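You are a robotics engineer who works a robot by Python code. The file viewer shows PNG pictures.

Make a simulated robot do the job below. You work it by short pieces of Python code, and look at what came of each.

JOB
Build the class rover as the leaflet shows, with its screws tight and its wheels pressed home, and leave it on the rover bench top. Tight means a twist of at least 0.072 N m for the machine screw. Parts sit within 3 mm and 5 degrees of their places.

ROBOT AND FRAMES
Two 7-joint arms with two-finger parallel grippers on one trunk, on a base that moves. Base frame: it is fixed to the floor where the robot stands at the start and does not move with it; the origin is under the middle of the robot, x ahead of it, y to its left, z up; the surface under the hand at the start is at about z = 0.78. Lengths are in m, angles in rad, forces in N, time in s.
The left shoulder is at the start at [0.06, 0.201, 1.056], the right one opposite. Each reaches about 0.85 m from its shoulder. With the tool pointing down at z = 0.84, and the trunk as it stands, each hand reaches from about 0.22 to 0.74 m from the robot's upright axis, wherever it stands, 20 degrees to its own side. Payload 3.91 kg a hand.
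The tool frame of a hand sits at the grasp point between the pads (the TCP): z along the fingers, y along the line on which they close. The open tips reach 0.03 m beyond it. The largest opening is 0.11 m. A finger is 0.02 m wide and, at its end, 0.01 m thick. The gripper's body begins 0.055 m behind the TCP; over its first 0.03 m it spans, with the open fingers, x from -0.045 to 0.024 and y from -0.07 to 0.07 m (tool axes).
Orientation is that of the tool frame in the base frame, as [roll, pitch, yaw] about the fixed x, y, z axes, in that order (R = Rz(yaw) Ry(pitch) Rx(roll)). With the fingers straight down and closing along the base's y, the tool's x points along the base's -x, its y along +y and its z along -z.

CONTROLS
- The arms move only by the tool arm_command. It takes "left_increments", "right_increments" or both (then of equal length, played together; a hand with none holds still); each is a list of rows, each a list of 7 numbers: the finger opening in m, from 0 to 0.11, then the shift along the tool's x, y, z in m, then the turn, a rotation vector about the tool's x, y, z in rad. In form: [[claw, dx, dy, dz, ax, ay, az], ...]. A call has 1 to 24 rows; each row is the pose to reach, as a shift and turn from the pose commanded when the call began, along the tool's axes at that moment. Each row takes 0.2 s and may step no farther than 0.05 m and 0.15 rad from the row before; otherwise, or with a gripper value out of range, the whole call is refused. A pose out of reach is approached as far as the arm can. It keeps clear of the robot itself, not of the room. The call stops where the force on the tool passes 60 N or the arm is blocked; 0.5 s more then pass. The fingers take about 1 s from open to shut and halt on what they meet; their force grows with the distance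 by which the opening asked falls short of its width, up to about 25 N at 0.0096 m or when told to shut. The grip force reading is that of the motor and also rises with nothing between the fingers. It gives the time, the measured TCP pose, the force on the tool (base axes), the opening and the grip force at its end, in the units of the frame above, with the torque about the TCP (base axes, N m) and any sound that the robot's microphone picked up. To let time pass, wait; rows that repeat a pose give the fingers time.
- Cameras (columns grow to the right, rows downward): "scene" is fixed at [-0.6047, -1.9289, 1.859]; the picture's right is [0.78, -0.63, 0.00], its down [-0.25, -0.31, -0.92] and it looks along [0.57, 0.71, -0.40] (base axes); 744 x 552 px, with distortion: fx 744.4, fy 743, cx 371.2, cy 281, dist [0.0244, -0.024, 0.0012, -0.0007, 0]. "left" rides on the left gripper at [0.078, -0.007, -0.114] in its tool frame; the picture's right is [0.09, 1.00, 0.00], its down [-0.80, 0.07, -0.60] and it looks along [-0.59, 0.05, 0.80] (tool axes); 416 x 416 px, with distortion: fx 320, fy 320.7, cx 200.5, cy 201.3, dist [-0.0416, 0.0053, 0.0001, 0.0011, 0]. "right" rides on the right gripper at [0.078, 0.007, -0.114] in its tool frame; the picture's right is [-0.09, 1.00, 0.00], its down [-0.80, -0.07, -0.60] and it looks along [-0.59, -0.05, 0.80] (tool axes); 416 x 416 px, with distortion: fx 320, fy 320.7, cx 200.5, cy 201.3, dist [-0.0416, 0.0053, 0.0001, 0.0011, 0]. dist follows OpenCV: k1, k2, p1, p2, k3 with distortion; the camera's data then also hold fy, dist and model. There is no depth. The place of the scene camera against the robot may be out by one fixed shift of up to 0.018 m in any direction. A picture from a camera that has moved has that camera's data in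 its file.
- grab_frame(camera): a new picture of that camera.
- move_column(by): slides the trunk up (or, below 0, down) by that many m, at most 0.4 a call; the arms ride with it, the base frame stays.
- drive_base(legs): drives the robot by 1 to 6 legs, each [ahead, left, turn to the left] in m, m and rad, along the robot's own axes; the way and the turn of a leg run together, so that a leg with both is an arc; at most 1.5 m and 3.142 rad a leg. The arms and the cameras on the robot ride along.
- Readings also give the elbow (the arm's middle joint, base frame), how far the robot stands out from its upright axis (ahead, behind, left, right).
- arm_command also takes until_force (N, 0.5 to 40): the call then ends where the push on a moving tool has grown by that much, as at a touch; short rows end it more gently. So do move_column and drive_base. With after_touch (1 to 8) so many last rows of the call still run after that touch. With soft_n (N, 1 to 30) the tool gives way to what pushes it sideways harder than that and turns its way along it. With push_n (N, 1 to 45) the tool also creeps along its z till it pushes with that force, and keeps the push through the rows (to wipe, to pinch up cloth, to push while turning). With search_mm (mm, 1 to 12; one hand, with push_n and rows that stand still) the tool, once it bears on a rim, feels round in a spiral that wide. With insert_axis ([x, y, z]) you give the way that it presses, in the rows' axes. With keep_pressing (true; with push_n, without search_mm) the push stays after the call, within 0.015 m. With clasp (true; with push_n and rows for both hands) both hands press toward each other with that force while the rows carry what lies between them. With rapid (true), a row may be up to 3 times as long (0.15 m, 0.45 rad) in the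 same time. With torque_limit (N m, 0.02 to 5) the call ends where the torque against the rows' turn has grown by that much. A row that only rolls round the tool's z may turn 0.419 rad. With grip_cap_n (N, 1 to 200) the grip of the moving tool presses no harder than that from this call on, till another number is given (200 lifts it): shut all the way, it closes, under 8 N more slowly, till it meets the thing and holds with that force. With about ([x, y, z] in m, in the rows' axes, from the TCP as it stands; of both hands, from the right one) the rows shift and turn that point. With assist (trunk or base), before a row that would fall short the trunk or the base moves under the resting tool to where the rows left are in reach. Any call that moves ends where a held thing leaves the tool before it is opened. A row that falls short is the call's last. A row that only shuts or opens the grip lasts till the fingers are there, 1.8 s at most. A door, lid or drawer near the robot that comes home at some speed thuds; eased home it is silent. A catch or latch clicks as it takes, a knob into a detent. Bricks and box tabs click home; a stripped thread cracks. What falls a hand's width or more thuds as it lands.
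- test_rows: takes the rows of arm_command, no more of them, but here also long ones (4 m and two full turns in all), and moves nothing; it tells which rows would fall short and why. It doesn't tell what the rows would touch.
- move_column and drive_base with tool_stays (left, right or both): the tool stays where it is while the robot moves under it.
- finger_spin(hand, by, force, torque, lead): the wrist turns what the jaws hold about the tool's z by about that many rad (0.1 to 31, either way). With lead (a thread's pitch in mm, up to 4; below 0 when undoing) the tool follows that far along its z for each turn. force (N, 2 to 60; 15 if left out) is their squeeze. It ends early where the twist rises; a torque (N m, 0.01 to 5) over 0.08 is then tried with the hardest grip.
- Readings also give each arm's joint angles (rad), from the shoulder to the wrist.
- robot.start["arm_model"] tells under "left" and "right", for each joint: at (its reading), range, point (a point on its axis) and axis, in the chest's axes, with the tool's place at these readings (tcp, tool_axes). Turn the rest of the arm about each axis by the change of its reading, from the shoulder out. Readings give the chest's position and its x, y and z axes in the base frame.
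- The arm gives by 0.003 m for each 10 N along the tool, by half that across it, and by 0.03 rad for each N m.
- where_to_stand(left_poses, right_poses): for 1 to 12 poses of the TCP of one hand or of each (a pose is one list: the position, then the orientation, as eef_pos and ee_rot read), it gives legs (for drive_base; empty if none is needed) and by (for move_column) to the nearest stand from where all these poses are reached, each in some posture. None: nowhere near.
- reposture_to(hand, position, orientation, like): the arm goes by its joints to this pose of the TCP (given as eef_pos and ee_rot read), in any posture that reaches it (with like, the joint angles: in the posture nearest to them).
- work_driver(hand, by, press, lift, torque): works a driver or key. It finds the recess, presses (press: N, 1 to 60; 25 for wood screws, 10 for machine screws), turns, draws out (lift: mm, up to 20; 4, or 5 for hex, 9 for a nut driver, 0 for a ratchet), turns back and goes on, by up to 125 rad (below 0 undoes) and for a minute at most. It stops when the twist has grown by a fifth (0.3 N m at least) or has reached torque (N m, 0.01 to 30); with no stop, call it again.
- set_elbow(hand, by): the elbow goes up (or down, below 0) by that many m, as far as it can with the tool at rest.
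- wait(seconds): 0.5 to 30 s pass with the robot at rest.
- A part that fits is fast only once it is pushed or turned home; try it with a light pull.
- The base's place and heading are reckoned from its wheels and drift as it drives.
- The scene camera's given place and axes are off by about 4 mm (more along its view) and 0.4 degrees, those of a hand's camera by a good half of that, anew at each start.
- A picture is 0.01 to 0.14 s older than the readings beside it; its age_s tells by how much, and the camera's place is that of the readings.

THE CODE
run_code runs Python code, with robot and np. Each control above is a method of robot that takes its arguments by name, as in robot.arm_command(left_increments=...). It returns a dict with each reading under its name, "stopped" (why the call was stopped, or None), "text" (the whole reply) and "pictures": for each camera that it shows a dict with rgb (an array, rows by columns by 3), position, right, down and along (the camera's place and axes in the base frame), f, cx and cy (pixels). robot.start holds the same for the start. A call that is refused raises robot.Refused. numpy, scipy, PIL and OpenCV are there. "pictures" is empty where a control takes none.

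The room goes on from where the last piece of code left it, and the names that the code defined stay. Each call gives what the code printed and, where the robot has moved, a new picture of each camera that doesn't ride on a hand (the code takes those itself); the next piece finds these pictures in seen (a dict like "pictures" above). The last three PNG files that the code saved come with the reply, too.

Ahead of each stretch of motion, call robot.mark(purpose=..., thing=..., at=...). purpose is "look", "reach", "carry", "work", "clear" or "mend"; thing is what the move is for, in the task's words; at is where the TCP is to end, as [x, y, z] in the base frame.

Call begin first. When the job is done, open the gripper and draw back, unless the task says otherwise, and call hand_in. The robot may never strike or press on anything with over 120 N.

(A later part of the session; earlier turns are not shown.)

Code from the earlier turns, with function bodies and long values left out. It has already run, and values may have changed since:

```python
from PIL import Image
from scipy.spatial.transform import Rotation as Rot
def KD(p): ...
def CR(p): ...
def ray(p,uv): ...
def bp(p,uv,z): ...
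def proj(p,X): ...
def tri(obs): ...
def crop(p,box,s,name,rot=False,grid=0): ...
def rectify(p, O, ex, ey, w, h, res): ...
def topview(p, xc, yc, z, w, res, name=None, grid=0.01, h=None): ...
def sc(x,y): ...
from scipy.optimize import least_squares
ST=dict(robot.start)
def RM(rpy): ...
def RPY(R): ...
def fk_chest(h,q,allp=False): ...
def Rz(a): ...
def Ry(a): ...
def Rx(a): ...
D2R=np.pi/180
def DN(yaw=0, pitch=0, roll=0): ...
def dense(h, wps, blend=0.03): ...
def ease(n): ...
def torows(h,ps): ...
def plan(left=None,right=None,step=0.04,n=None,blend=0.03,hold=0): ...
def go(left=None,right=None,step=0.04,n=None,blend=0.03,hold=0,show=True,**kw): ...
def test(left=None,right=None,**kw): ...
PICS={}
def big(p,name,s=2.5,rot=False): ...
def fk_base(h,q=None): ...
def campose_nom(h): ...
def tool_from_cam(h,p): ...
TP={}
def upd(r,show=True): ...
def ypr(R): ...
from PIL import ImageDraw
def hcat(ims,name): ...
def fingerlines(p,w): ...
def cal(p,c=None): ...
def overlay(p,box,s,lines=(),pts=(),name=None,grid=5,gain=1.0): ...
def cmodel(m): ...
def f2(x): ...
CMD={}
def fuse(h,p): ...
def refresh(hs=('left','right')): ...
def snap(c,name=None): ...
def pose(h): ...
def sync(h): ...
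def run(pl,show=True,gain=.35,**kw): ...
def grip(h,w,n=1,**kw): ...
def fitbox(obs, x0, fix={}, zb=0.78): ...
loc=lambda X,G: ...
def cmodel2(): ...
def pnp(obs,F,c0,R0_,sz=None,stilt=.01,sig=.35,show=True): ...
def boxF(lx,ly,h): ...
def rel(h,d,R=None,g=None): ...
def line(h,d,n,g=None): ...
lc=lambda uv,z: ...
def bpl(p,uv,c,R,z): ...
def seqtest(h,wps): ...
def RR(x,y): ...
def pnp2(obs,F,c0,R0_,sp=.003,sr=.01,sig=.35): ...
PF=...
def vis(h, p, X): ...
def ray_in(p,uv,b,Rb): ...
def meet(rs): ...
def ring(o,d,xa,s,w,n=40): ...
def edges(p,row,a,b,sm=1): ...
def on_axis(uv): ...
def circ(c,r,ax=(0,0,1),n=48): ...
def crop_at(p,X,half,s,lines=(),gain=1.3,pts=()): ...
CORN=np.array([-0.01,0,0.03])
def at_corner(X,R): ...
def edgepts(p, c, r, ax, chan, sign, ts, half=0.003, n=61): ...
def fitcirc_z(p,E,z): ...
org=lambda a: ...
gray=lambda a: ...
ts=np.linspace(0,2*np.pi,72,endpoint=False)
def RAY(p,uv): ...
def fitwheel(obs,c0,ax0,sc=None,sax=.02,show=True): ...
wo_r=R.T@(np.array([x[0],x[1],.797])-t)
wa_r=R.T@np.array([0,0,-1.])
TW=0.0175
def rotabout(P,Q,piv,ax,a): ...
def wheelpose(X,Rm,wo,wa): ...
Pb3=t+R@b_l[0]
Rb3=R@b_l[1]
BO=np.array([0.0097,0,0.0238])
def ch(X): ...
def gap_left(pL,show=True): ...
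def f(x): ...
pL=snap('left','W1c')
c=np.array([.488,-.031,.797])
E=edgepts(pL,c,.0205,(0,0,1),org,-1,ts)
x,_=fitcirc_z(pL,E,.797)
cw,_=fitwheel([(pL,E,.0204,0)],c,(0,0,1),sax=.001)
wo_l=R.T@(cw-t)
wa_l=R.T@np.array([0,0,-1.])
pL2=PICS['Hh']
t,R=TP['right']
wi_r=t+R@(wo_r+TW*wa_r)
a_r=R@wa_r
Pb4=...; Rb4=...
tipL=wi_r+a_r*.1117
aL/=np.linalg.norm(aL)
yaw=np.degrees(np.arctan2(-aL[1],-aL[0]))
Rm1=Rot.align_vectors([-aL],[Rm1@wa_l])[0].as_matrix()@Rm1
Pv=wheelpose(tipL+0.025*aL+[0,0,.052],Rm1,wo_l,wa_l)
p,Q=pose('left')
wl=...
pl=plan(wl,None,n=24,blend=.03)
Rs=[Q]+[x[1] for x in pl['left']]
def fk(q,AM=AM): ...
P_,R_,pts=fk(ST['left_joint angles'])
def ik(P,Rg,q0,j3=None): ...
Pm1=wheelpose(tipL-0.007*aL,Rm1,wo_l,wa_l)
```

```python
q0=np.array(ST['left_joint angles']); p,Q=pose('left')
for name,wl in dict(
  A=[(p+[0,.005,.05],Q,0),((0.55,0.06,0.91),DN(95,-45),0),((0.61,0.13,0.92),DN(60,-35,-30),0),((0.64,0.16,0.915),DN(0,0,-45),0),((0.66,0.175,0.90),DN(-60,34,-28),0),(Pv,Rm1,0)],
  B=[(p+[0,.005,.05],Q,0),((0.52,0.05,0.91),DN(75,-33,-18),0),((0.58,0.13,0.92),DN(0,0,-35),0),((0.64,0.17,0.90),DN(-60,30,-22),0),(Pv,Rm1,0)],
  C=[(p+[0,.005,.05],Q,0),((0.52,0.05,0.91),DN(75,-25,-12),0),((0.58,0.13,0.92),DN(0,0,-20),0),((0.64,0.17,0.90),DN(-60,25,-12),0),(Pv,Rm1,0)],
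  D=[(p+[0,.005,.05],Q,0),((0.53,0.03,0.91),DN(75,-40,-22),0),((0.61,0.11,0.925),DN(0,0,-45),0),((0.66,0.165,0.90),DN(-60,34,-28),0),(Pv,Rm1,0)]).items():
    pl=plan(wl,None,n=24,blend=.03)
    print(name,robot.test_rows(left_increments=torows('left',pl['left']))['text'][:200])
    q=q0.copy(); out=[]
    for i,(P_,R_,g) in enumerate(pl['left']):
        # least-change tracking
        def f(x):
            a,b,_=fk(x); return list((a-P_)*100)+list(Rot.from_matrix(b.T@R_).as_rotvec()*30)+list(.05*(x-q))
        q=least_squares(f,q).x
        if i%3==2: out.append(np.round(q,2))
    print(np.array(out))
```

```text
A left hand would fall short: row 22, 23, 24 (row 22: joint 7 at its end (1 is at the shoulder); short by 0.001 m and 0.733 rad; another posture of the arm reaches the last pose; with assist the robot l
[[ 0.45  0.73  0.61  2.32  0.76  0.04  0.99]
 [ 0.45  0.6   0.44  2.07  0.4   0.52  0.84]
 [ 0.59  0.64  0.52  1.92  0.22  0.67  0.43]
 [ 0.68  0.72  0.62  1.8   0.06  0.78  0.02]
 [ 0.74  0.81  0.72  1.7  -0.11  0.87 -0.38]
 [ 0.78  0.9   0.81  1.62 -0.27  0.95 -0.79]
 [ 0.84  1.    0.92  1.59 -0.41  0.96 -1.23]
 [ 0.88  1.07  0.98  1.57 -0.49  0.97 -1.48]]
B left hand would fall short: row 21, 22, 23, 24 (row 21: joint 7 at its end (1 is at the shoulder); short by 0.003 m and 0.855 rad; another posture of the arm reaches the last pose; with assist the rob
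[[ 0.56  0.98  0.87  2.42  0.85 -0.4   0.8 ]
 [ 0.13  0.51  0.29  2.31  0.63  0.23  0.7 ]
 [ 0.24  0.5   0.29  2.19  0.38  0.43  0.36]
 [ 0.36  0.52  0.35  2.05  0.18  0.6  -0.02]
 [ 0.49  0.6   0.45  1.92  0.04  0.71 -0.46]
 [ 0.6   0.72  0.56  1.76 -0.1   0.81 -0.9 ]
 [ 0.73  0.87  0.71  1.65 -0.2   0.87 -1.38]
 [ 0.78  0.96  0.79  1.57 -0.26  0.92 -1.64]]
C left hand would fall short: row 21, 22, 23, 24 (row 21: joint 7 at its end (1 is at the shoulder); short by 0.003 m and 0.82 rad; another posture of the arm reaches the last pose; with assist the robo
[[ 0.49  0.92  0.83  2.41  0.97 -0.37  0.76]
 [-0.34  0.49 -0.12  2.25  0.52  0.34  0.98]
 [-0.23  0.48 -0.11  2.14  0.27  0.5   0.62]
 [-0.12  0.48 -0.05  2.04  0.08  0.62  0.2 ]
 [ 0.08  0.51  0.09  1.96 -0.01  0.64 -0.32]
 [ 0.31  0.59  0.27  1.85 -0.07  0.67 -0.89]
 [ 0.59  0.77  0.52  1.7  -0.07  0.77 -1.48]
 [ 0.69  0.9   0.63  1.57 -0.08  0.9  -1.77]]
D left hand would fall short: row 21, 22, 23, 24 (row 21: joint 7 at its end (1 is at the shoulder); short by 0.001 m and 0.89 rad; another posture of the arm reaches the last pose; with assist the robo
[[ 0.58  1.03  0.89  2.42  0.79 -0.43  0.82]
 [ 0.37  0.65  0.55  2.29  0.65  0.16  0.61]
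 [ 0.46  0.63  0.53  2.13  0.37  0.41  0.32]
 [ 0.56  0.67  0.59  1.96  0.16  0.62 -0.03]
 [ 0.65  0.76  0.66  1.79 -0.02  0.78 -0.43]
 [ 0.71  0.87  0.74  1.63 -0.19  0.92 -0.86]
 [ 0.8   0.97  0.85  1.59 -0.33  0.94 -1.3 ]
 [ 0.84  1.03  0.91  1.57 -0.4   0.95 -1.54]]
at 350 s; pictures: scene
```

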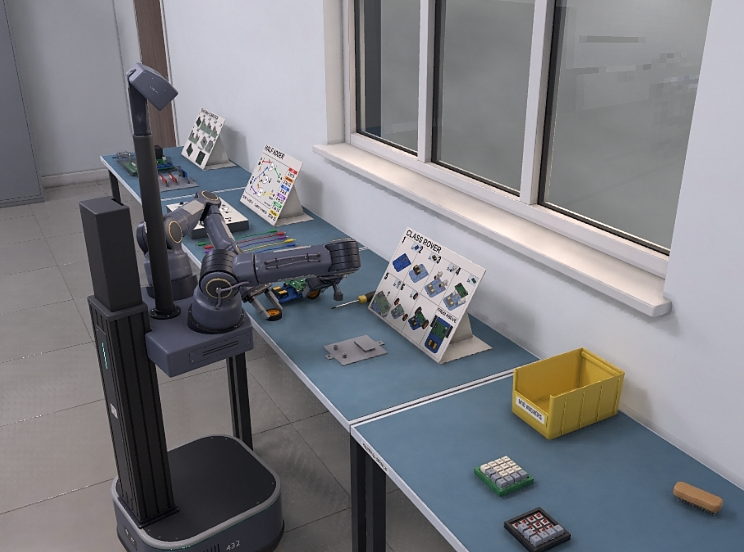

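```python
def track(P_,R_,q):
    def f(x):
        a,b,_=fk(x); return list((a-P_)*100)+list(Rot.from_matrix(b.T@R_).as_rotvec()*30)+list(.05*(x-q))
    return least_squares(f,q).x
dP=p-fk(q0)[0]
for lift in((0,.0,.07),(0.03,.03,.08),(0.06,.04,.09)):
  qa=track(p+lift-dP,Q,q0)
  for j3 in(0.2,0.5,0.8):
    qb,_=ik(Pv-dP,Rm1,np.array([0,.8,j3,1.7,.2,.8,-2.]),j3)
    wl=[(p+np.array([0,0,.03]),Q,0),(p+lift,Q,0)]+[(fk(qa+(qb-qa)*u)[0]+dP,fk(qa+(qb-qa)*u)[1],0) for u in np.linspace(0,1,9)[1:-1]]+[(Pv,Rm1,0)]
    pl=plan(wl,None,n=24,blend=.02)
    print(lift,j3,np.round(qa,2),robot.test_rows(left_increments=torows('left',pl['left']))['text'][:120])
  print(np.round([w[0] for w in wl],3).tolist())
```

```text
(0, 0.0, 0.07) 0.2 [ 0.58  1.14  1.    2.47  0.83 -0.64  0.99] left hand would fall short: row 21, 22, 23, 24 (row 21: joint 7 at its end (1 is at the shoulder); short by 0.003 m and 
(0, 0.0, 0.07) 0.5 [ 0.58  1.14  1.    2.47  0.83 -0.64  0.99] left hand would fall short: row 21, 22, 23, 24 (row 21: joint 7 at its end (1 is at the shoulder); short by 0.003 m and 
(0, 0.0, 0.07) 0.8 [ 0.58  1.14  1.    2.47  0.83 -0.64  0.99] left hand would fall short: row 21, 22, 23, 24 (row 21: joint 7 at its end (1 is at the shoulder); short by 0.004 m and 
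[[0.484, -0.018, 0.842], [0.484, -0.018, 0.882], [0.528, -0.031, 0.899], [0.568, -0.032, 0.912], [0.601, -0.022, 0.921], [0.627, -0.003, 0.924], [0.647, 0.027, 0.919], [0.661, 0.067, 0.908], [0.67, 0.117, 0.893], [0.674, 0.178, 0.879]]
(0.03, 0.03, 0.08) 0.2 [ 0.61  0.9   0.9   2.41  0.91 -0.34  0.93] left hand would fall short: row 22, 23, 24 (row 22: joint 7 at its end (1 is at the shoulder); short by 0.003 m and 0.73
(0.03, 0.03, 0.08) 0.5 [ 0.61  0.9   0.9   2.41  0.91 -0.34  0.93] left hand would fall short: row 22, 23, 24 (row 22: joint 7 at its end (1 is at the shoulder); short by 0.002 m and 0.73
(0.03, 0.03, 0.08) 0.8 [ 0.61  0.9   0.9   2.41  0.91 -0.34  0.93] left hand would fall short: row 21, 22, 23, 24 (row 21: joint 7 at its end (1 is at the shoulder); short by 0.004 m and 
[[0.484, -0.018, 0.842], [0.514, 0.012, 0.892], [0.552, 0.003, 0.909], [0.584, 0.003, 0.923], [0.611, 0.012, 0.931], [0.631, 0.029, 0.932], [0.648, 0.054, 0.926], [0.66, 0.087, 0.914], [0.669, 0.128, 0.897], [0.674, 0.178, 0.879]]
(0.06, 0.04, 0.09) 0.2 [ 0.47  0.73  0.71  2.32  0.83 -0.09  1.07] left hand would fall short: row 22, 23, 24 (row 22: joint 7 at its end (1 is at the shoulder); short by 0.002 m and 0.73
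(0.06, 0.04, 0.09) 0.5 [ 0.47  0.73  0.71  2.32  0.83 -0.09  1.07] left hand would fall short: row 22, 23, 24 (row 22: joint 7 at its end (1 is at the shoulder); short by 0.002 m and 0.75
(0.06, 0.04, 0.09) 0.8 [ 0.47  0.73  0.71  2.32  0.83 -0.09  1.07] left hand would fall short: row 22, 23, 24 (row 22: joint 7 at its end (1 is at the shoulder); short by 0.004 m and 0.75
[[0.484, -0.018, 0.842], [0.544, 0.022, 0.902], [0.571, 0.016, 0.915], [0.594, 0.019, 0.924], [0.614, 0.028, 0.929], [0.631, 0.045, 0.928], [0.645, 0.068, 0.922], [0.658, 0.098, 0.911], [0.667, 0.135, 0.896], [0.674, 0.178, 0.879]]
at 350 s; pictures: scene
```

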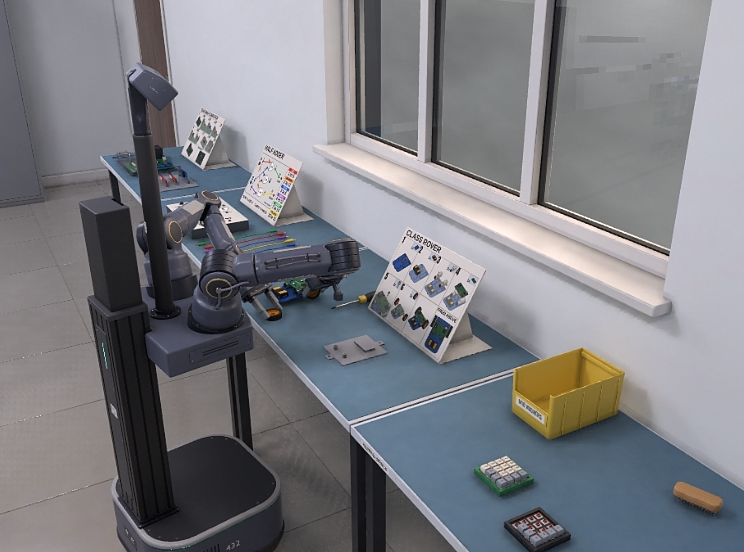

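```python
wl=[(p+[-.002,.008,.05],Q,0),((0.515,0.085,0.905),DN(85,-43,-15),0)]
robot.mark(purpose='carry',thing='wheel',at=[float(x) for x in Pv])
r=go(left=wl,step=.04,blend=.025)
qa=np.array(ST['left_joint angles']); print(qa)
dP=TP['left'][0]-fk(qa)[0]
for j3 in(0.3,0.6):
    qb,_=ik(Pv-dP,Rm1,np.array([0,.8,j3,1.7,.2,.8,-2.]),j3); print(np.round(qb,2))
    for u in np.linspace(0,1,9):
        P_,R_,_=fk(qa+(qb-qa)*u); P_=P_+dP; print('  ',np.round(P_,3),'wheel',np.round(P_+R_@(wo_l+.009*wa_l),3),'cam',np.round(P_+R_@[.078,0,-.114],3))
pL=snap('left','W1d'); big(pL,'a.png',2)
```

```text
t 352.7 stopped: None
  left [0.5145 0.0854 0.904 ] ypr [ 84.92 -42.81 -14.92] F [0.1, 0.4, 0.4] M [-0.01, 0.03, -0.05] w 0.057 gf 23.4
  right [ 0.666  -0.0219  0.8263] ypr [87.77 44.81 -0.12] F [0.1, 0.1, -0.7] M [-0.07, 0.08, -0.01] w 0.0573 gf 23.9
  err left [-0.5  0.4 -1. ] [ 0.19  0.07 -0.03]
[0.546 0.534 0.503 2.344 0.695 0.293 0.576]
[ 0.48  0.82  0.3   1.57  0.25  0.92 -2.01]
   [0.515 0.085 0.904] wheel [0.52  0.072 0.881] cam [0.481 0.109 1.036]
   [0.541 0.089 0.905] wheel [0.548 0.074 0.884] cam [0.482 0.123 1.026]
   [0.566 0.095 0.905] wheel [0.574 0.079 0.886] cam [0.488 0.145 1.008]
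   [0.588 0.104 0.904] wheel [0.597 0.086 0.886] cam [0.501 0.173 0.986]
   [0.609 0.115 0.901] wheel [0.617 0.095 0.885] cam [0.523 0.204 0.963]
   [0.628 0.128 0.897] wheel [0.635 0.106 0.882] cam [0.554 0.236 0.941]
   [0.645 0.143 0.892] wheel [0.65  0.12  0.878] cam [0.591 0.267 0.923]
   [0.66  0.16  0.886] wheel [0.662 0.137 0.872] cam [0.634 0.293 0.91 ]
   [0.674 0.178 0.879] wheel [0.673 0.155 0.865] cam [0.678 0.314 0.905]
[ 0.67  0.89  0.6   1.57 -0.05  0.9  -1.8 ]
   [0.515 0.085 0.904] wheel [0.52  0.072 0.881] cam [0.481 0.109 1.036]
   [0.54  0.086 0.908] wheel [0.547 0.07  0.887] cam [0.481 0.121 1.027]
   [0.563 0.089 0.91 ] wheel [0.571 0.072 0.891] cam [0.486 0.142 1.011]
   [0.585 0.096 0.91 ] wheel [0.593 0.077 0.893] cam [0.5   0.169 0.99 ]
   [0.606 0.106 0.908] wheel [0.613 0.085 0.892] cam [0.522 0.199 0.966]
   [0.625 0.119 0.904] wheel [0.631 0.097 0.889] cam [0.554 0.231 0.944]
   [0.642 0.136 0.897] wheel [0.646 0.113 0.884] cam [0.593 0.261 0.926]
   [0.659 0.155 0.889] wheel [0.66  0.132 0.876] cam [0.635 0.289 0.912]
   [0.674 0.178 0.879] wheel [0.673 0.155 0.865] cam [0.678 0.314 0.905]
at 353 s; pictures: scene, a.png
```

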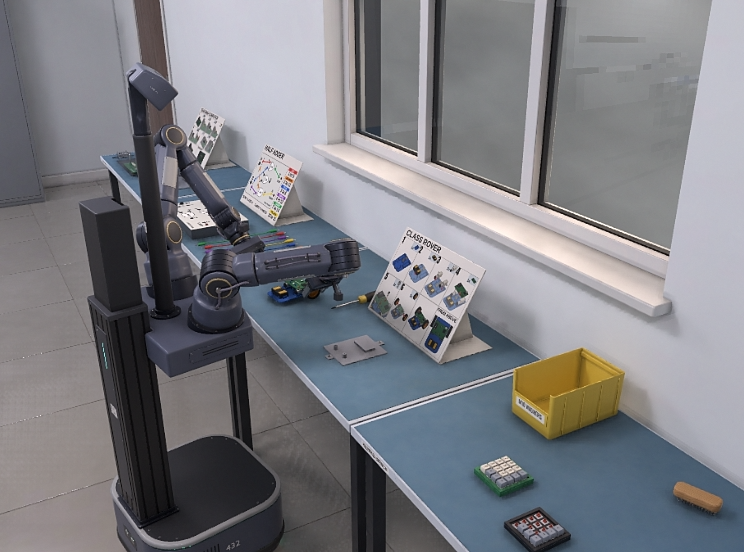

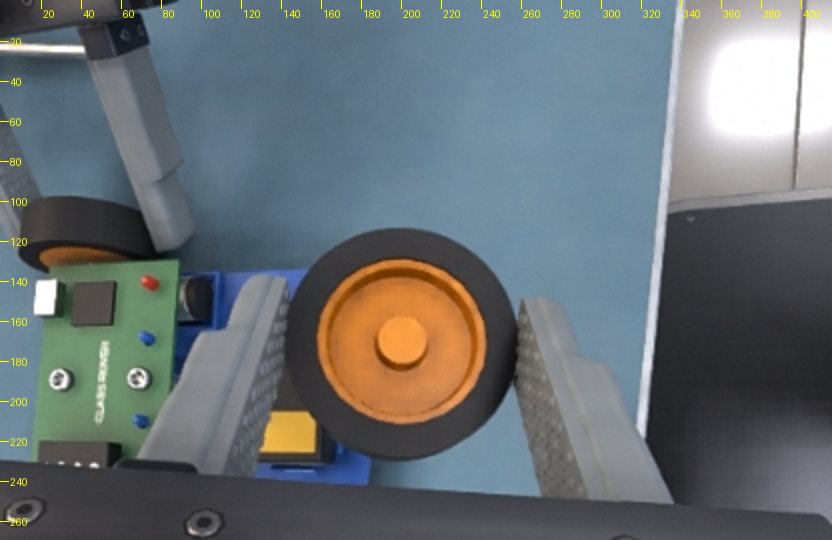

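```python
wl=[((0.575,0.145,0.912),DN(0,0,-45),0),((0.635,0.172,0.90),DN(-60,34,-28),0),(Pv,Rm1,0)]
pl=plan(wl,None,step=.048,blend=.03)
Rs=[pose('left')[1]]+[x[1] for x in pl['left']]; mt=max(Rot.from_matrix(a.T@b).magnitude() for a,b in zip(Rs,Rs[1:])); print(len(Rs)-1,'max turn',mt)
txt=robot.test_rows(left_increments=torows('left',pl['left']))['text']; print(txt)
if 'every row' in txt and mt<.15:
    robot.mark(purpose='carry',thing='wheel',at=[float(x) for x in Pv])
    r=run(pl); print(ST['left_joint angles'])
    pL=snap('left','M1a'); pr=snap('right','M1ar'); big(pL,'a.png',2); big(pr,'b.png',2)
```

```text
23 max turn 0.14247530456189725
every row is in reach
t 357.7 stopped: None
  left [0.6731 0.1777 0.8797] ypr [-91.89  44.65   0.04] F [0.3, 0.1, -0.8] M [0.0, -0.01, 0.02] w 0.057 gf 23.3
  right [ 0.666  -0.0215  0.8266] ypr [87.77 44.81 -0.11] F [0.0, 0.2, -0.2] M [-0.09, 0.09, 0.0] w 0.0573 gf 23.4
  err left [-0.5 -0.5  0.6] [ 0.21 -0.04 -0.09]
[0.841, 1.011, 0.901, 1.58, -0.386, 0.944, -1.55]
at 358 s; pictures: scene, a.png, b.png
```

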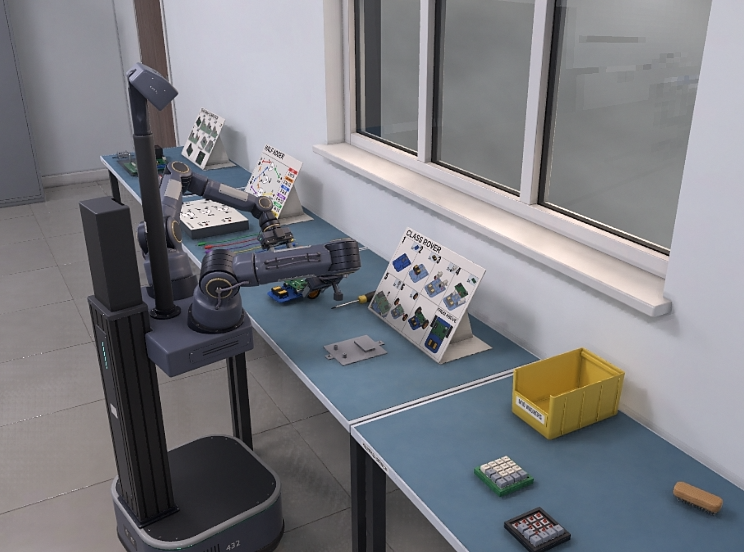

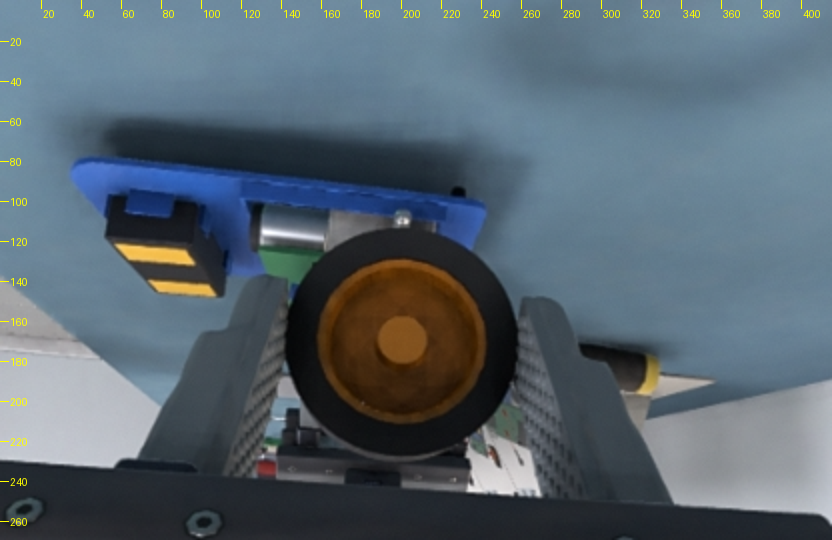

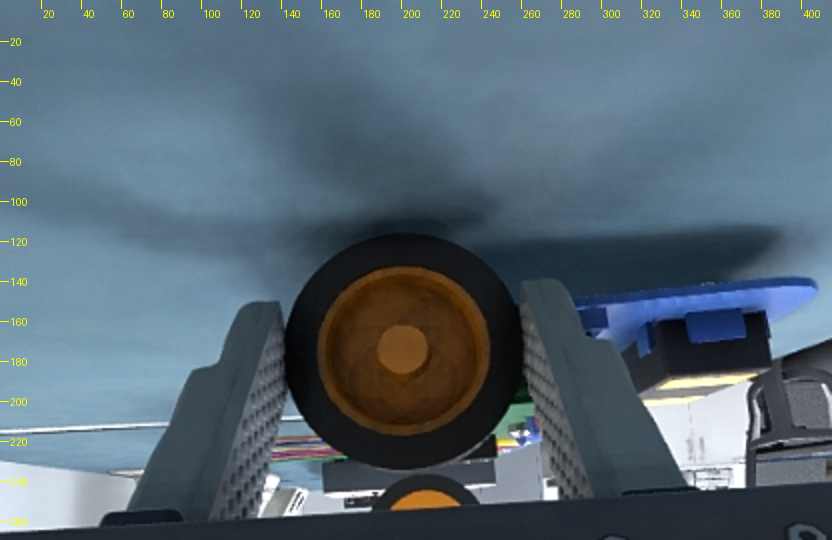

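```python
pL=PICS['M1a']; t,R=pL['tcp']
c=t+R@wo_l; a=R@wa_l; E=edgepts(pL,c,.0205,a,org,-1,ts); cw,aw=fitwheel([(pL,E,.0204,0)],c,a,sax=.002); print('wheel in hand now',R.T@(cw-t),wo_l)
Pb5=Pb4+np.array([0,0.0005,0.003])
def ch5(X): return Pb5+(np.array(X,float)-BO)@Rb4.T
deck=ch5([[-.06,.05,0],[.075,.05,0]])
bat=ch5([[-.0456-.0155,.0305,0],[-.0456-.0155,.0305,.0165],[-.0456+.0155,.0305,.0165],[-.0456+.0155,.0305,0]])
brd=[Pb5+Rb4@PF[k] for k in('c1','c2','c3')]
overlay(pL,(180,90,230,125),20,[(circ(tipL,.0027,aL),(0,255,255))],name='a.png',gain=1.3)
overlay(pL,(30,70,250,155),6.5,[deck,bat,brd,(circ(tipL,.0027,aL),(0,255,255))],name='b.png',gain=1.5,grid=10)
```

```text
c [0.6725 0.1635 0.8653] ax [-0.0398 -0.9992 -0.0034] r 0.0205 rms mm 0.063
wheel in hand now [-0.     -0.0001  0.0202] [ 0.0002 -0.0001  0.0199]
at 358 s; pictures: a.png, b.png
```

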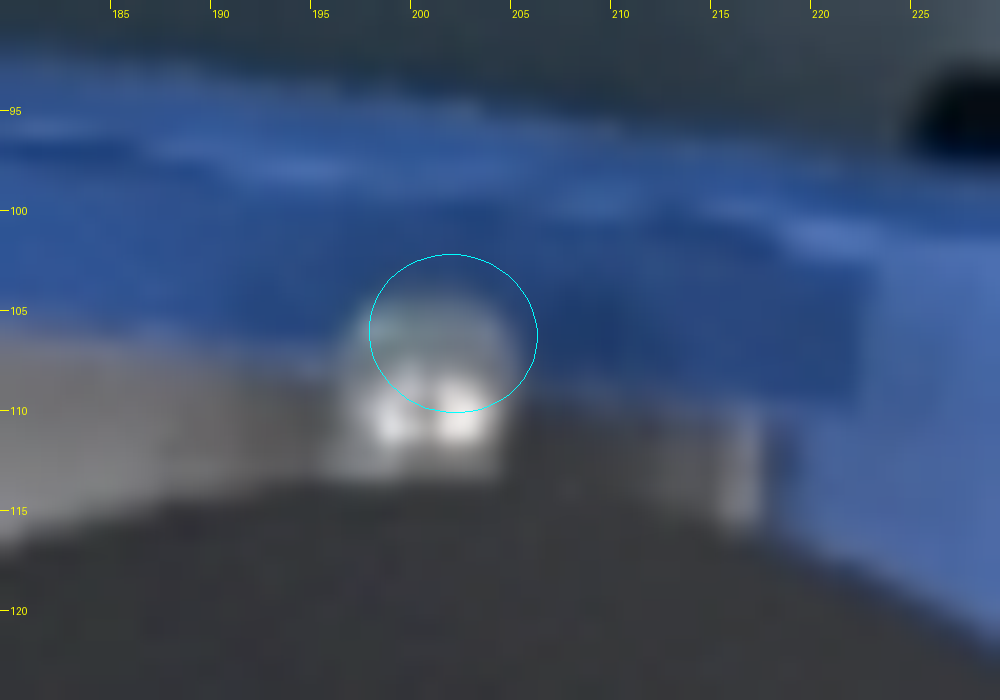

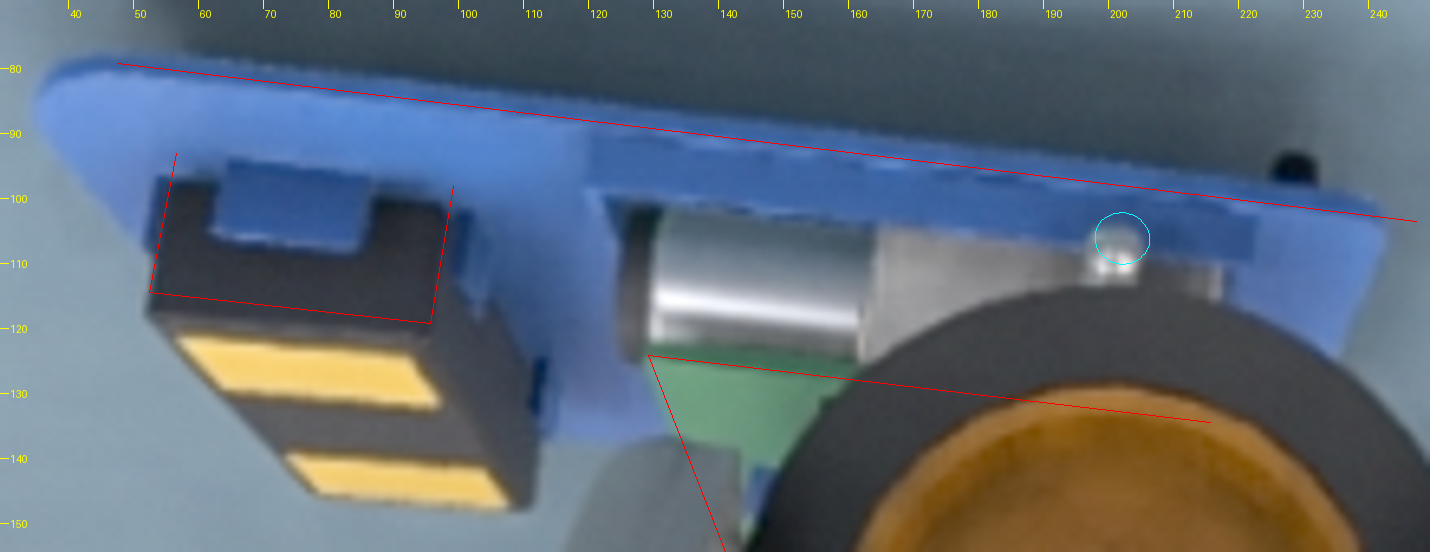

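```python
pL=PICS['M1a']; o=np.array(pL['position']); d=ray(pL,np.array([[201.1,107.2]]))[0]
tipL2=o+d*((tipL-o)@aL)/(d@aL); print(tipL2,tipL)
wo_l=np.array([0.0001,-0.0001,0.02005])
Pq=vis('left',pL,wheelpose(tipL2+0.006*aL,Rm1,wo_l,wa_l))
robot.mark(purpose='carry',thing='wheel',at=[float(x) for x in Pq])
r=go(left=[(Pq+0.013*aL+[0,0,.008],Rm1,0),(Pq,Rm1,0)],step=.014,blend=.01)
pL=snap('left','M1b'); pr=snap('right','M1br')
t,R=pL['tcp']; print('bore',t+R@(wo_l+TW*wa_l),R@wa_l)
overlay(pL,(0,125,175,235),8,[deck,bat,brd],name='a.png',gain=1.6,grid=10); big(pL,'b.png',2)
```

```text
[0.6708 0.1219 0.8136] [0.6714 0.1218 0.8128]
t 359.6 stopped: None
  left [0.6714 0.1591 0.8283] ypr [-91.89  44.93   0.3 ] F [-0.1, 1.0, -1.0] M [-0.02, -0.04, 0.02] w 0.057 gf 23.7
  right [ 0.666  -0.0215  0.8266] ypr [87.77 44.81 -0.11] F [-0.2, -0.1, -0.5] M [-0.08, 0.05, 0.01] w 0.0573 gf 24.0
  err left [-1.2 -0.7  0.8] [-0.07 -0.29 -0.08]
bore [0.6702 0.1275 0.814 ] [-0.0397 -0.9992  0.0011]
at 360 s; pictures: scene, a.png, b.png
```

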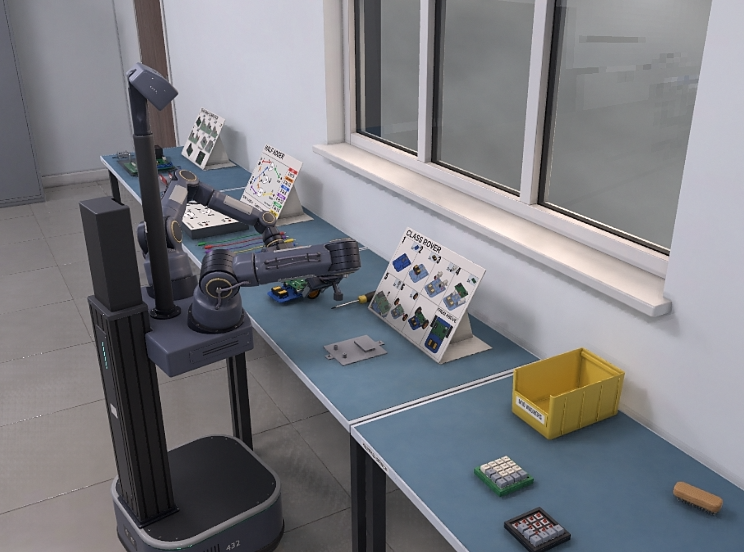

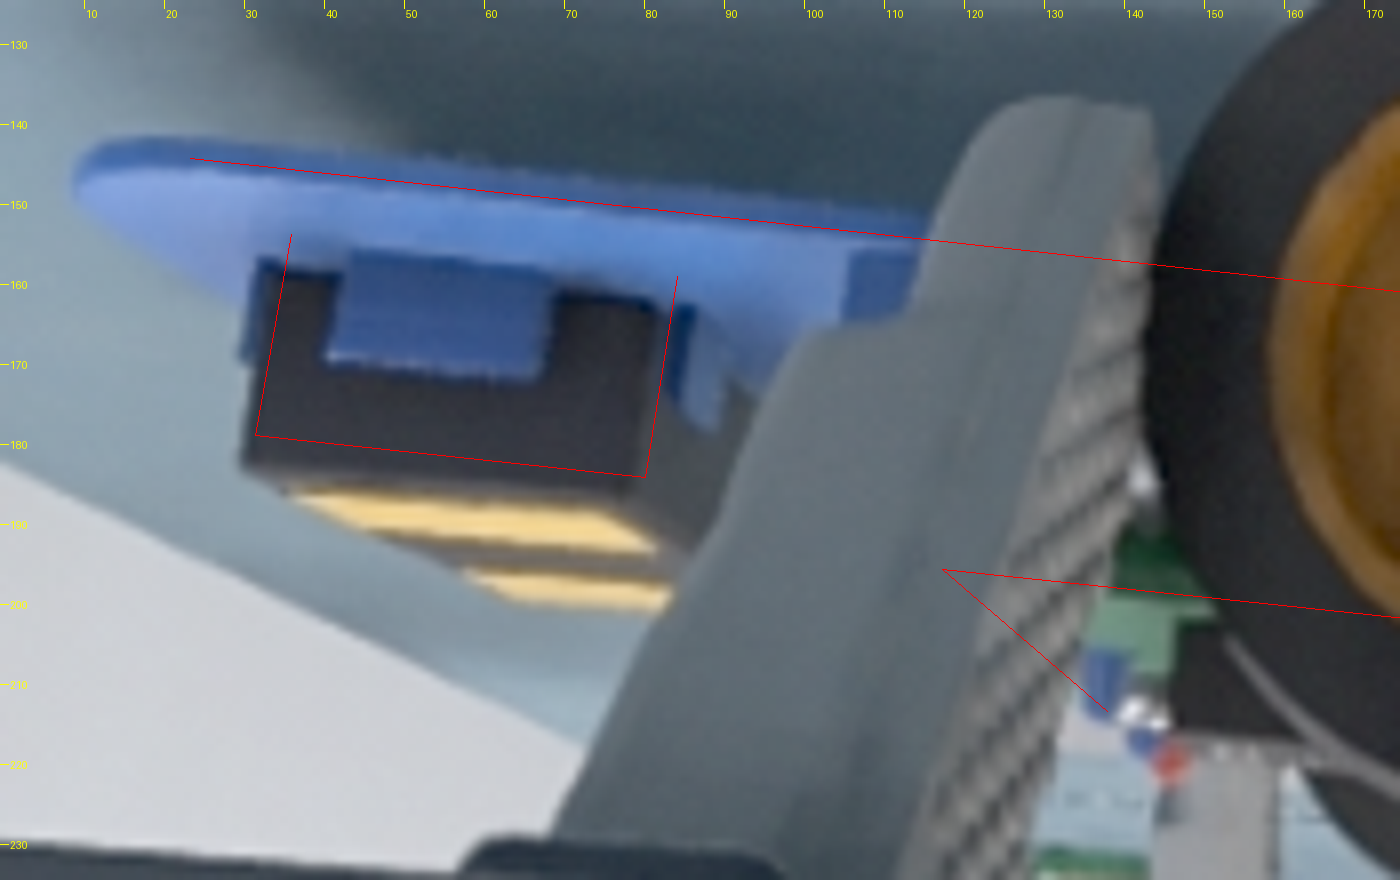

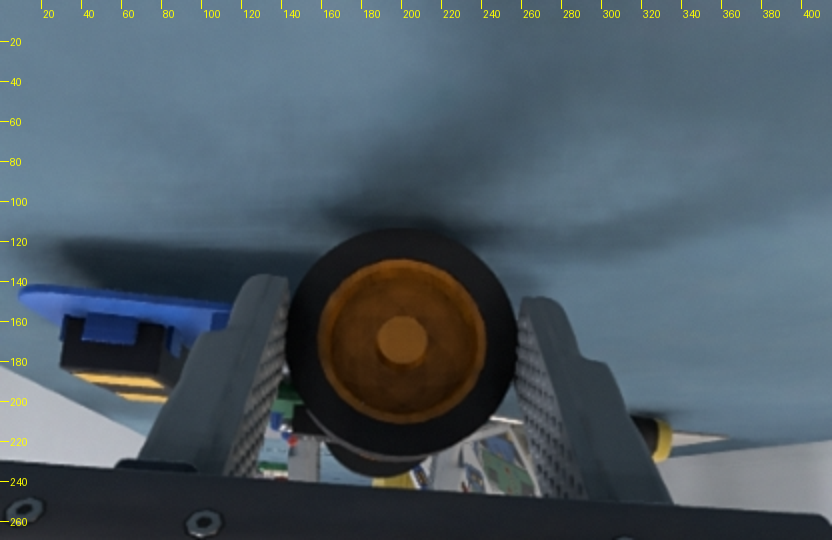

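```python
def rect_side(p,ych,x0=-.07,x1=.02,z0=-.005,z1=.03,res=.0001):
    o=ch5([x0,ych,z1]); return Image.fromarray(np.clip(255*(rectify(p,o,Rb4[:,0],-Rb4[:,2],x1-x0,z1-z0,res)/255.)**(1/1.5),0,255).astype(np.uint8))
ims=[rect_side(PICS[k],y,res=.00012) for y in(.0335,.0484) for k in('M1a','M1b')]
M=Image.new('RGB',(ims[0].width*2,ims[0].height*2))
for i,im in enumerate(ims):
    d=ImageDraw.Draw(im)
    for x in np.arange(-70,20,10): d.line([((x+70)/.12,0),((x+70)/.12,im.height)],fill=(255,0,0)); d.text(((x+70)/.12+2,2),str(x),fill=(255,255,0))
    for z in np.arange(0,30,5): d.line([(0,(30-z)/.12),(im.width,(30-z)/.12)],fill=(255,120,0)); d.text((2,(30-z)/.12),str(z),fill=(255,255,0))
    M.paste(im,(im.width*(i//2),im.height*(i%2)))
M.save('a.png')
```

```text
at 360 s; pictures: a.png
```

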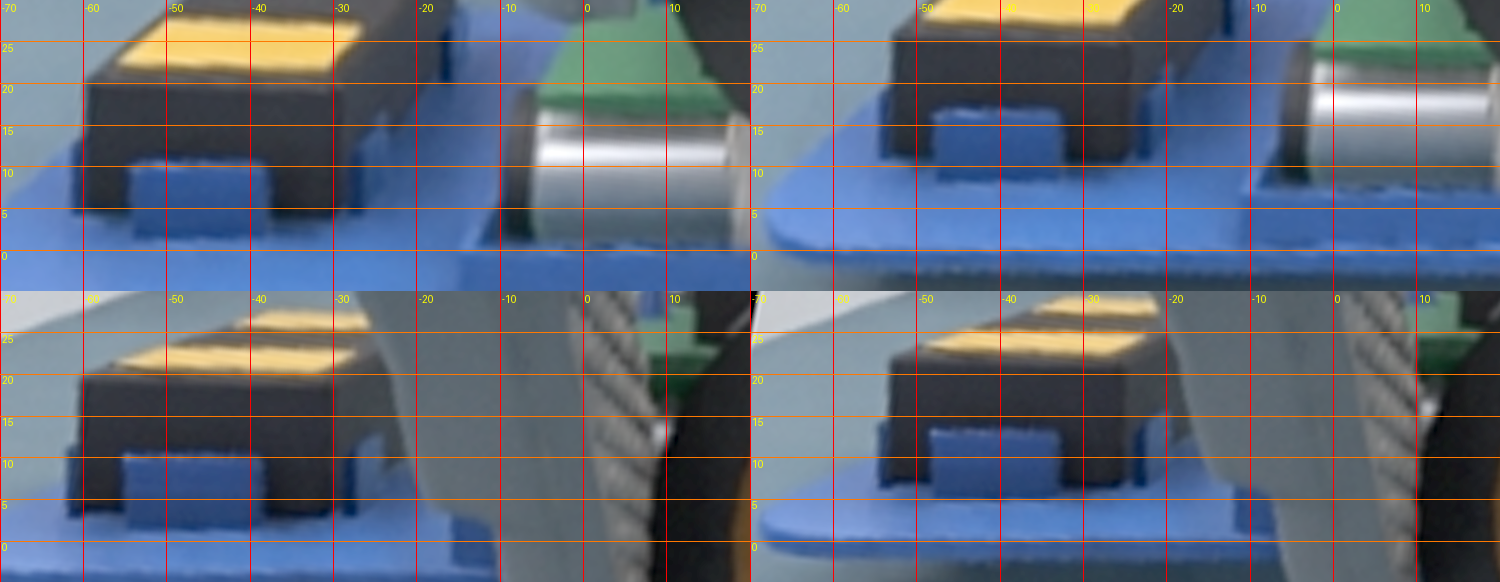

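```python
p,Q=pose('left'); off=np.array([0.0001,0,-.0003]); ds=[.002,.004]+list(.004+.001*np.arange(1,10))
pl={'left':[(p-aL*d+off,Q,0) for d in ds]}
robot.mark(purpose='work',thing='wheel',at=[float(x) for x in pl['left'][-1][0]])
P_start=TP['left'][0].copy(); R_start=TP['right'][0].copy()
r=run(pl,until_force=5,gain=0)
print('advance',-(TP['left'][0]-P_start)@aL,'right gave',-(TP['right'][0]-R_start)@aL)
pL=snap('left','M1c'); pr=snap('right','M1cr')
hcat([overlay(pL,(0,100,270,240),3.3,gain=1.6,grid=20),overlay(pr,(130,100,416,245),3.2,gain=1.7,grid=20)],'a.png')
```

```text
t 362.0 stopped: None
  left [0.6722 0.1466 0.8269] ypr [-91.87  44.92   0.32] F [0.3, 1.1, -0.2] M [0.02, 0.0, -0.01] w 0.057 gf 23.6
  right [ 0.6645 -0.0226  0.8268] ypr [87.55 44.79 -0.12] F [1.0, -1.6, -0.6] M [-0.12, 0.11, -0.05] w 0.0573 gf 23.9
  err left [ 0.4  0.1 -0.6] [-0.04 -0.21 -0.04]
advance 0.012407310909011322 right gave 0.0011300791745687917
at 362 s; pictures: scene, a.png
```

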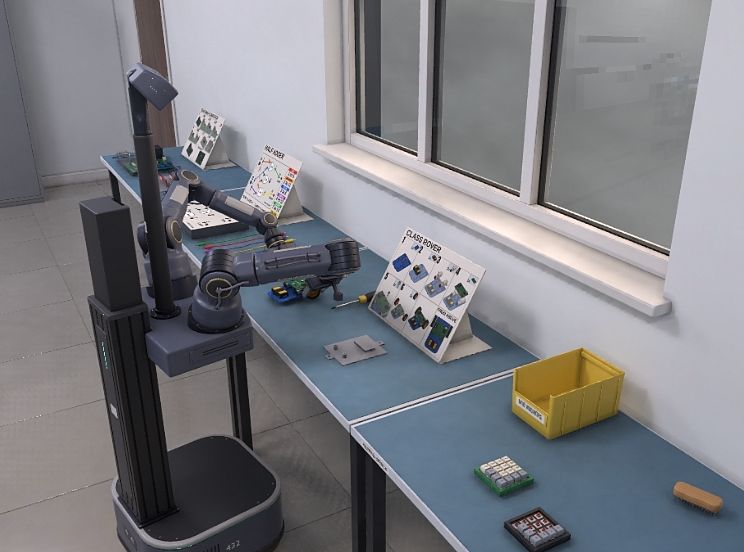

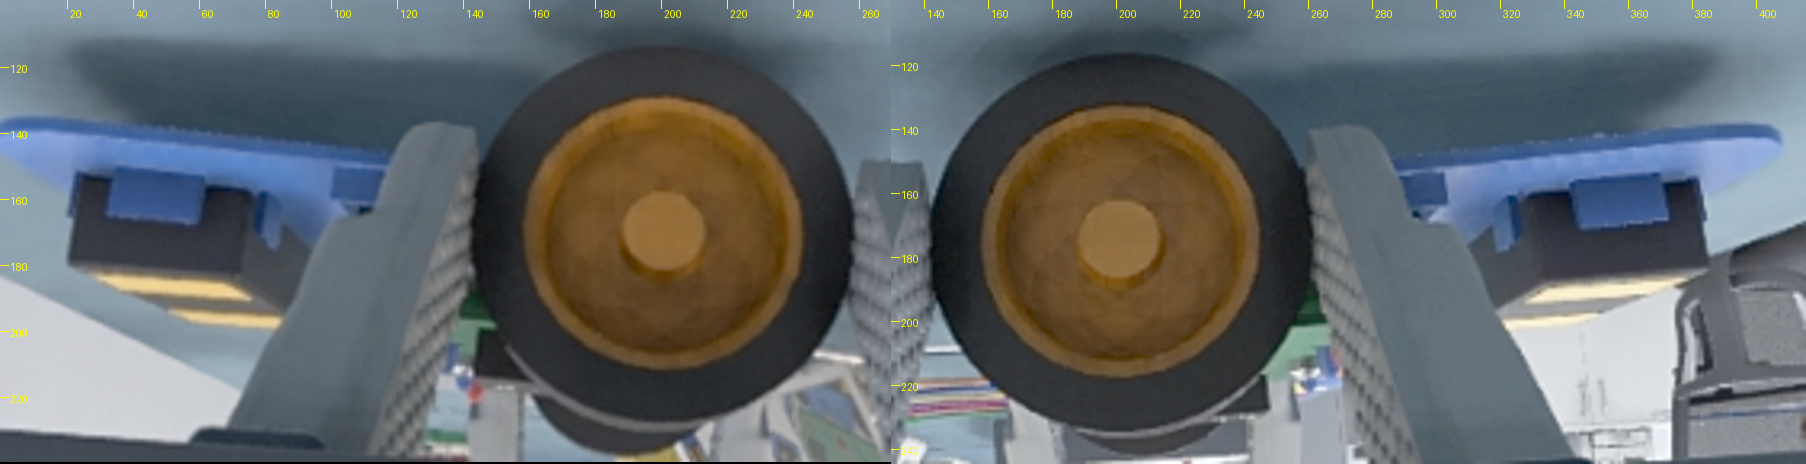

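```python
p,Q=pose('left'); P_mid=p.copy()
pl={'left':[(p-aL*d,Q,0) for d in .001*np.arange(1,16)]}
robot.mark(purpose='work',thing='wheel',at=[float(x) for x in p-aL*.002])
r=run(pl,until_force=20,gain=0)
if not r.get('stopped') and not any('stopped in row' in l for l in r['text'].split('\n')): CMD['left']=(pl['left'][-1][0].copy(),Q)
print('advance',-(TP['left'][0]-P_start)@aL,'right gave',-(TP['right'][0]-R_start)@aL)
pL=snap('left','M1d'); pr=snap('right','M1dr')
hcat([overlay(pL,(0,100,270,240),3.3,gain=1.6,grid=20),overlay(pr,(130,100,416,245),3.2,gain=1.7,grid=20)],'a.png')
```

```text
t 365.3 stopped: None
  left [0.6721 0.1382 0.828 ] ypr [-91.87  44.31   0.24] F [0.5, 17.7, 0.0] M [0.19, 0.04, -0.2] w 0.057 gf 23.1
  right [ 0.6645 -0.0277  0.826 ] ypr [87.67 44.37 -0.01] F [-0.9, -16.2, -1.8] M [-0.13, 0.12, 0.0] w 0.0573 gf 23.8
  > heard: snap
  err left [0.9 6.7 0.5] [ 0.57 -0.16 -0.04]
advance 0.020792028116096106 right gave 0.00627644004519696
at 365 s; pictures: scene, a.png
```

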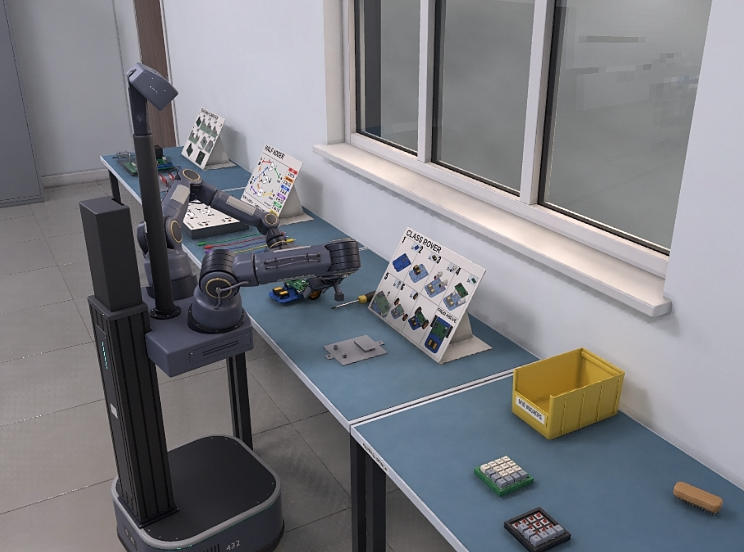

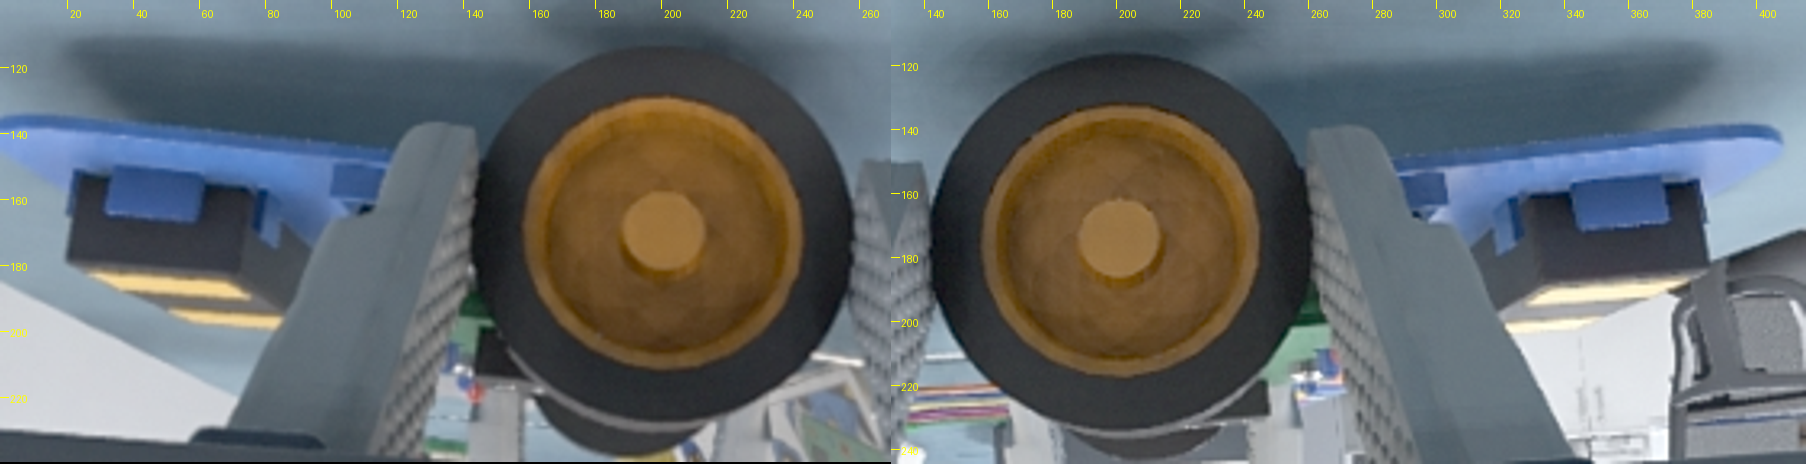

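```python
p,Q=pose('left'); print(p,P_mid)
robot.mark(purpose='work',thing='wheel',at=[float(x) for x in p+aL*.018])
pl={'left':[(p+aL*d,Q,0) for d in (.005,.010,.014,.017,.0185,.0185,.0185)]}
r=run(pl,gain=0); CMD['left']=(pl['left'][-1][0].copy(),Q)
print(ST['left_mean force'],ST['right_mean force'])
tl,Rl=TP['left']; tr,Rr=TP['right']; a=tl+Rl@(wo_l+TW*wa_l); b=tr+Rr@(wo_r+TW*wa_r); print('inner faces',a,b,np.linalg.norm(a-b))
pL=snap('left','M1e'); pr=snap('right','M1er')
hcat([overlay(pL,(0,100,270,240),3.3,gain=1.6,grid=20),overlay(pr,(130,100,416,245),3.2,gain=1.7,grid=20)],'a.png')
```

```text
[0.6712 0.1315 0.8275] [0.6718 0.1465 0.8275]
t 366.8 stopped: None
  left [0.6711 0.1475 0.8282] ypr [-91.93  44.97   0.36] F [-0.8, -4.2, -0.6] M [0.03, -0.04, 0.04] w 0.057 gf 23.0
  right [ 0.6647 -0.0195  0.8266] ypr [87.72 44.87 -0.26] F [1.3, 2.9, -1.7] M [-0.09, 0.04, -0.07] w 0.0569 gf 23.6
  err left [-0.8 -2.5  0.7] [-0.09 -0.25 -0.1 ]
[-0.81, -4.42, -0.62] [0.94, 4.14, -0.62]
inner faces [0.6699 0.1159 0.814 ] [0.6659 0.0127 0.8131] 0.10323948545930754
at 367 s; pictures: scene, a.png
```

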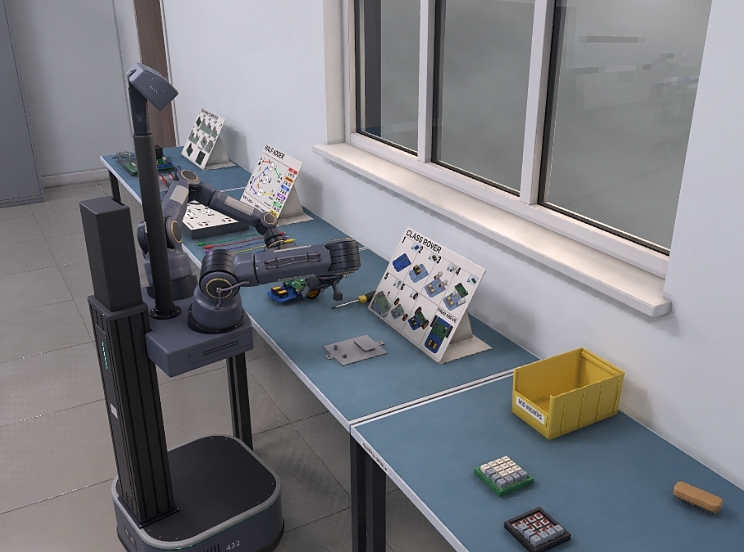

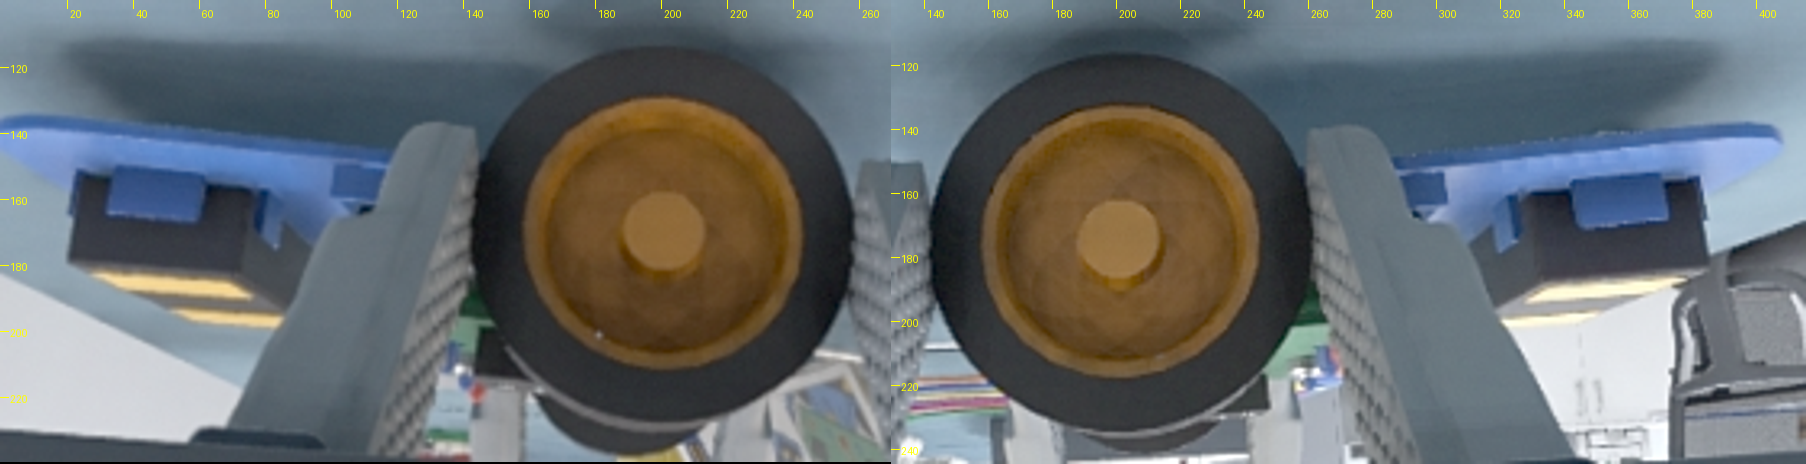

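```python
piv=np.array([0.567,0.067,0.781]); pl={}
for h in('left','right'):
    p,Q=pose(h); rows=[]
    for u in(.3,.6,.85,1,1,1):
        P_,Q_=rotabout(p-(aL*.0034*min(1,u/.6) if h=='left' else 0),Q,piv,aL,2.2*D2R*u); rows.append((P_+[0,0,-.0004*u],Q_,0))
    pl[h]=rows; print(h,rows[-1][0]-p)
robot.mark(purpose='carry',thing='rover',at=[float(x) for x in pl['left'][-1][0]])
r=run(pl,gain=0); print(ST['left_mean force'],ST['right_mean force'])
pL=snap('left','D1'); pr=snap('right','D1r')
hcat([overlay(pL,(0,90,270,240),3.3,gain=1.6,grid=20),overlay(pr,(130,90,416,245),3.2,gain=1.7,grid=20)],'a.png')
```

```text
left [ 0.0016 -0.0035 -0.0043]
right [ 0.0017 -0.0001 -0.0043]
t 368.1 stopped: None
  left [0.6739 0.1456 0.8235] ypr [-92.21  44.87  -1.8 ] F [-0.1, -1.9, 0.7] M [0.01, -0.02, -0.07] w 0.057 gf 23.4
  right [ 0.6667 -0.0229  0.8225] ypr [87.39 44.95  1.93] F [-0.9, 2.4, 1.5] M [0.06, 0.06, -0.05] w 0.0569 gf 23.6
  err left [ 0.4 -0.9  0.4] [-0.01 -0.29 -0.38]
  err right [ 1.  -0.1  0.5] [ 0.18 -0.24 -0.47]
[-1.55, -0.8, 1.25] [0.29, 1.08, 0.44]
at 368 s; pictures: scene, a.png
```

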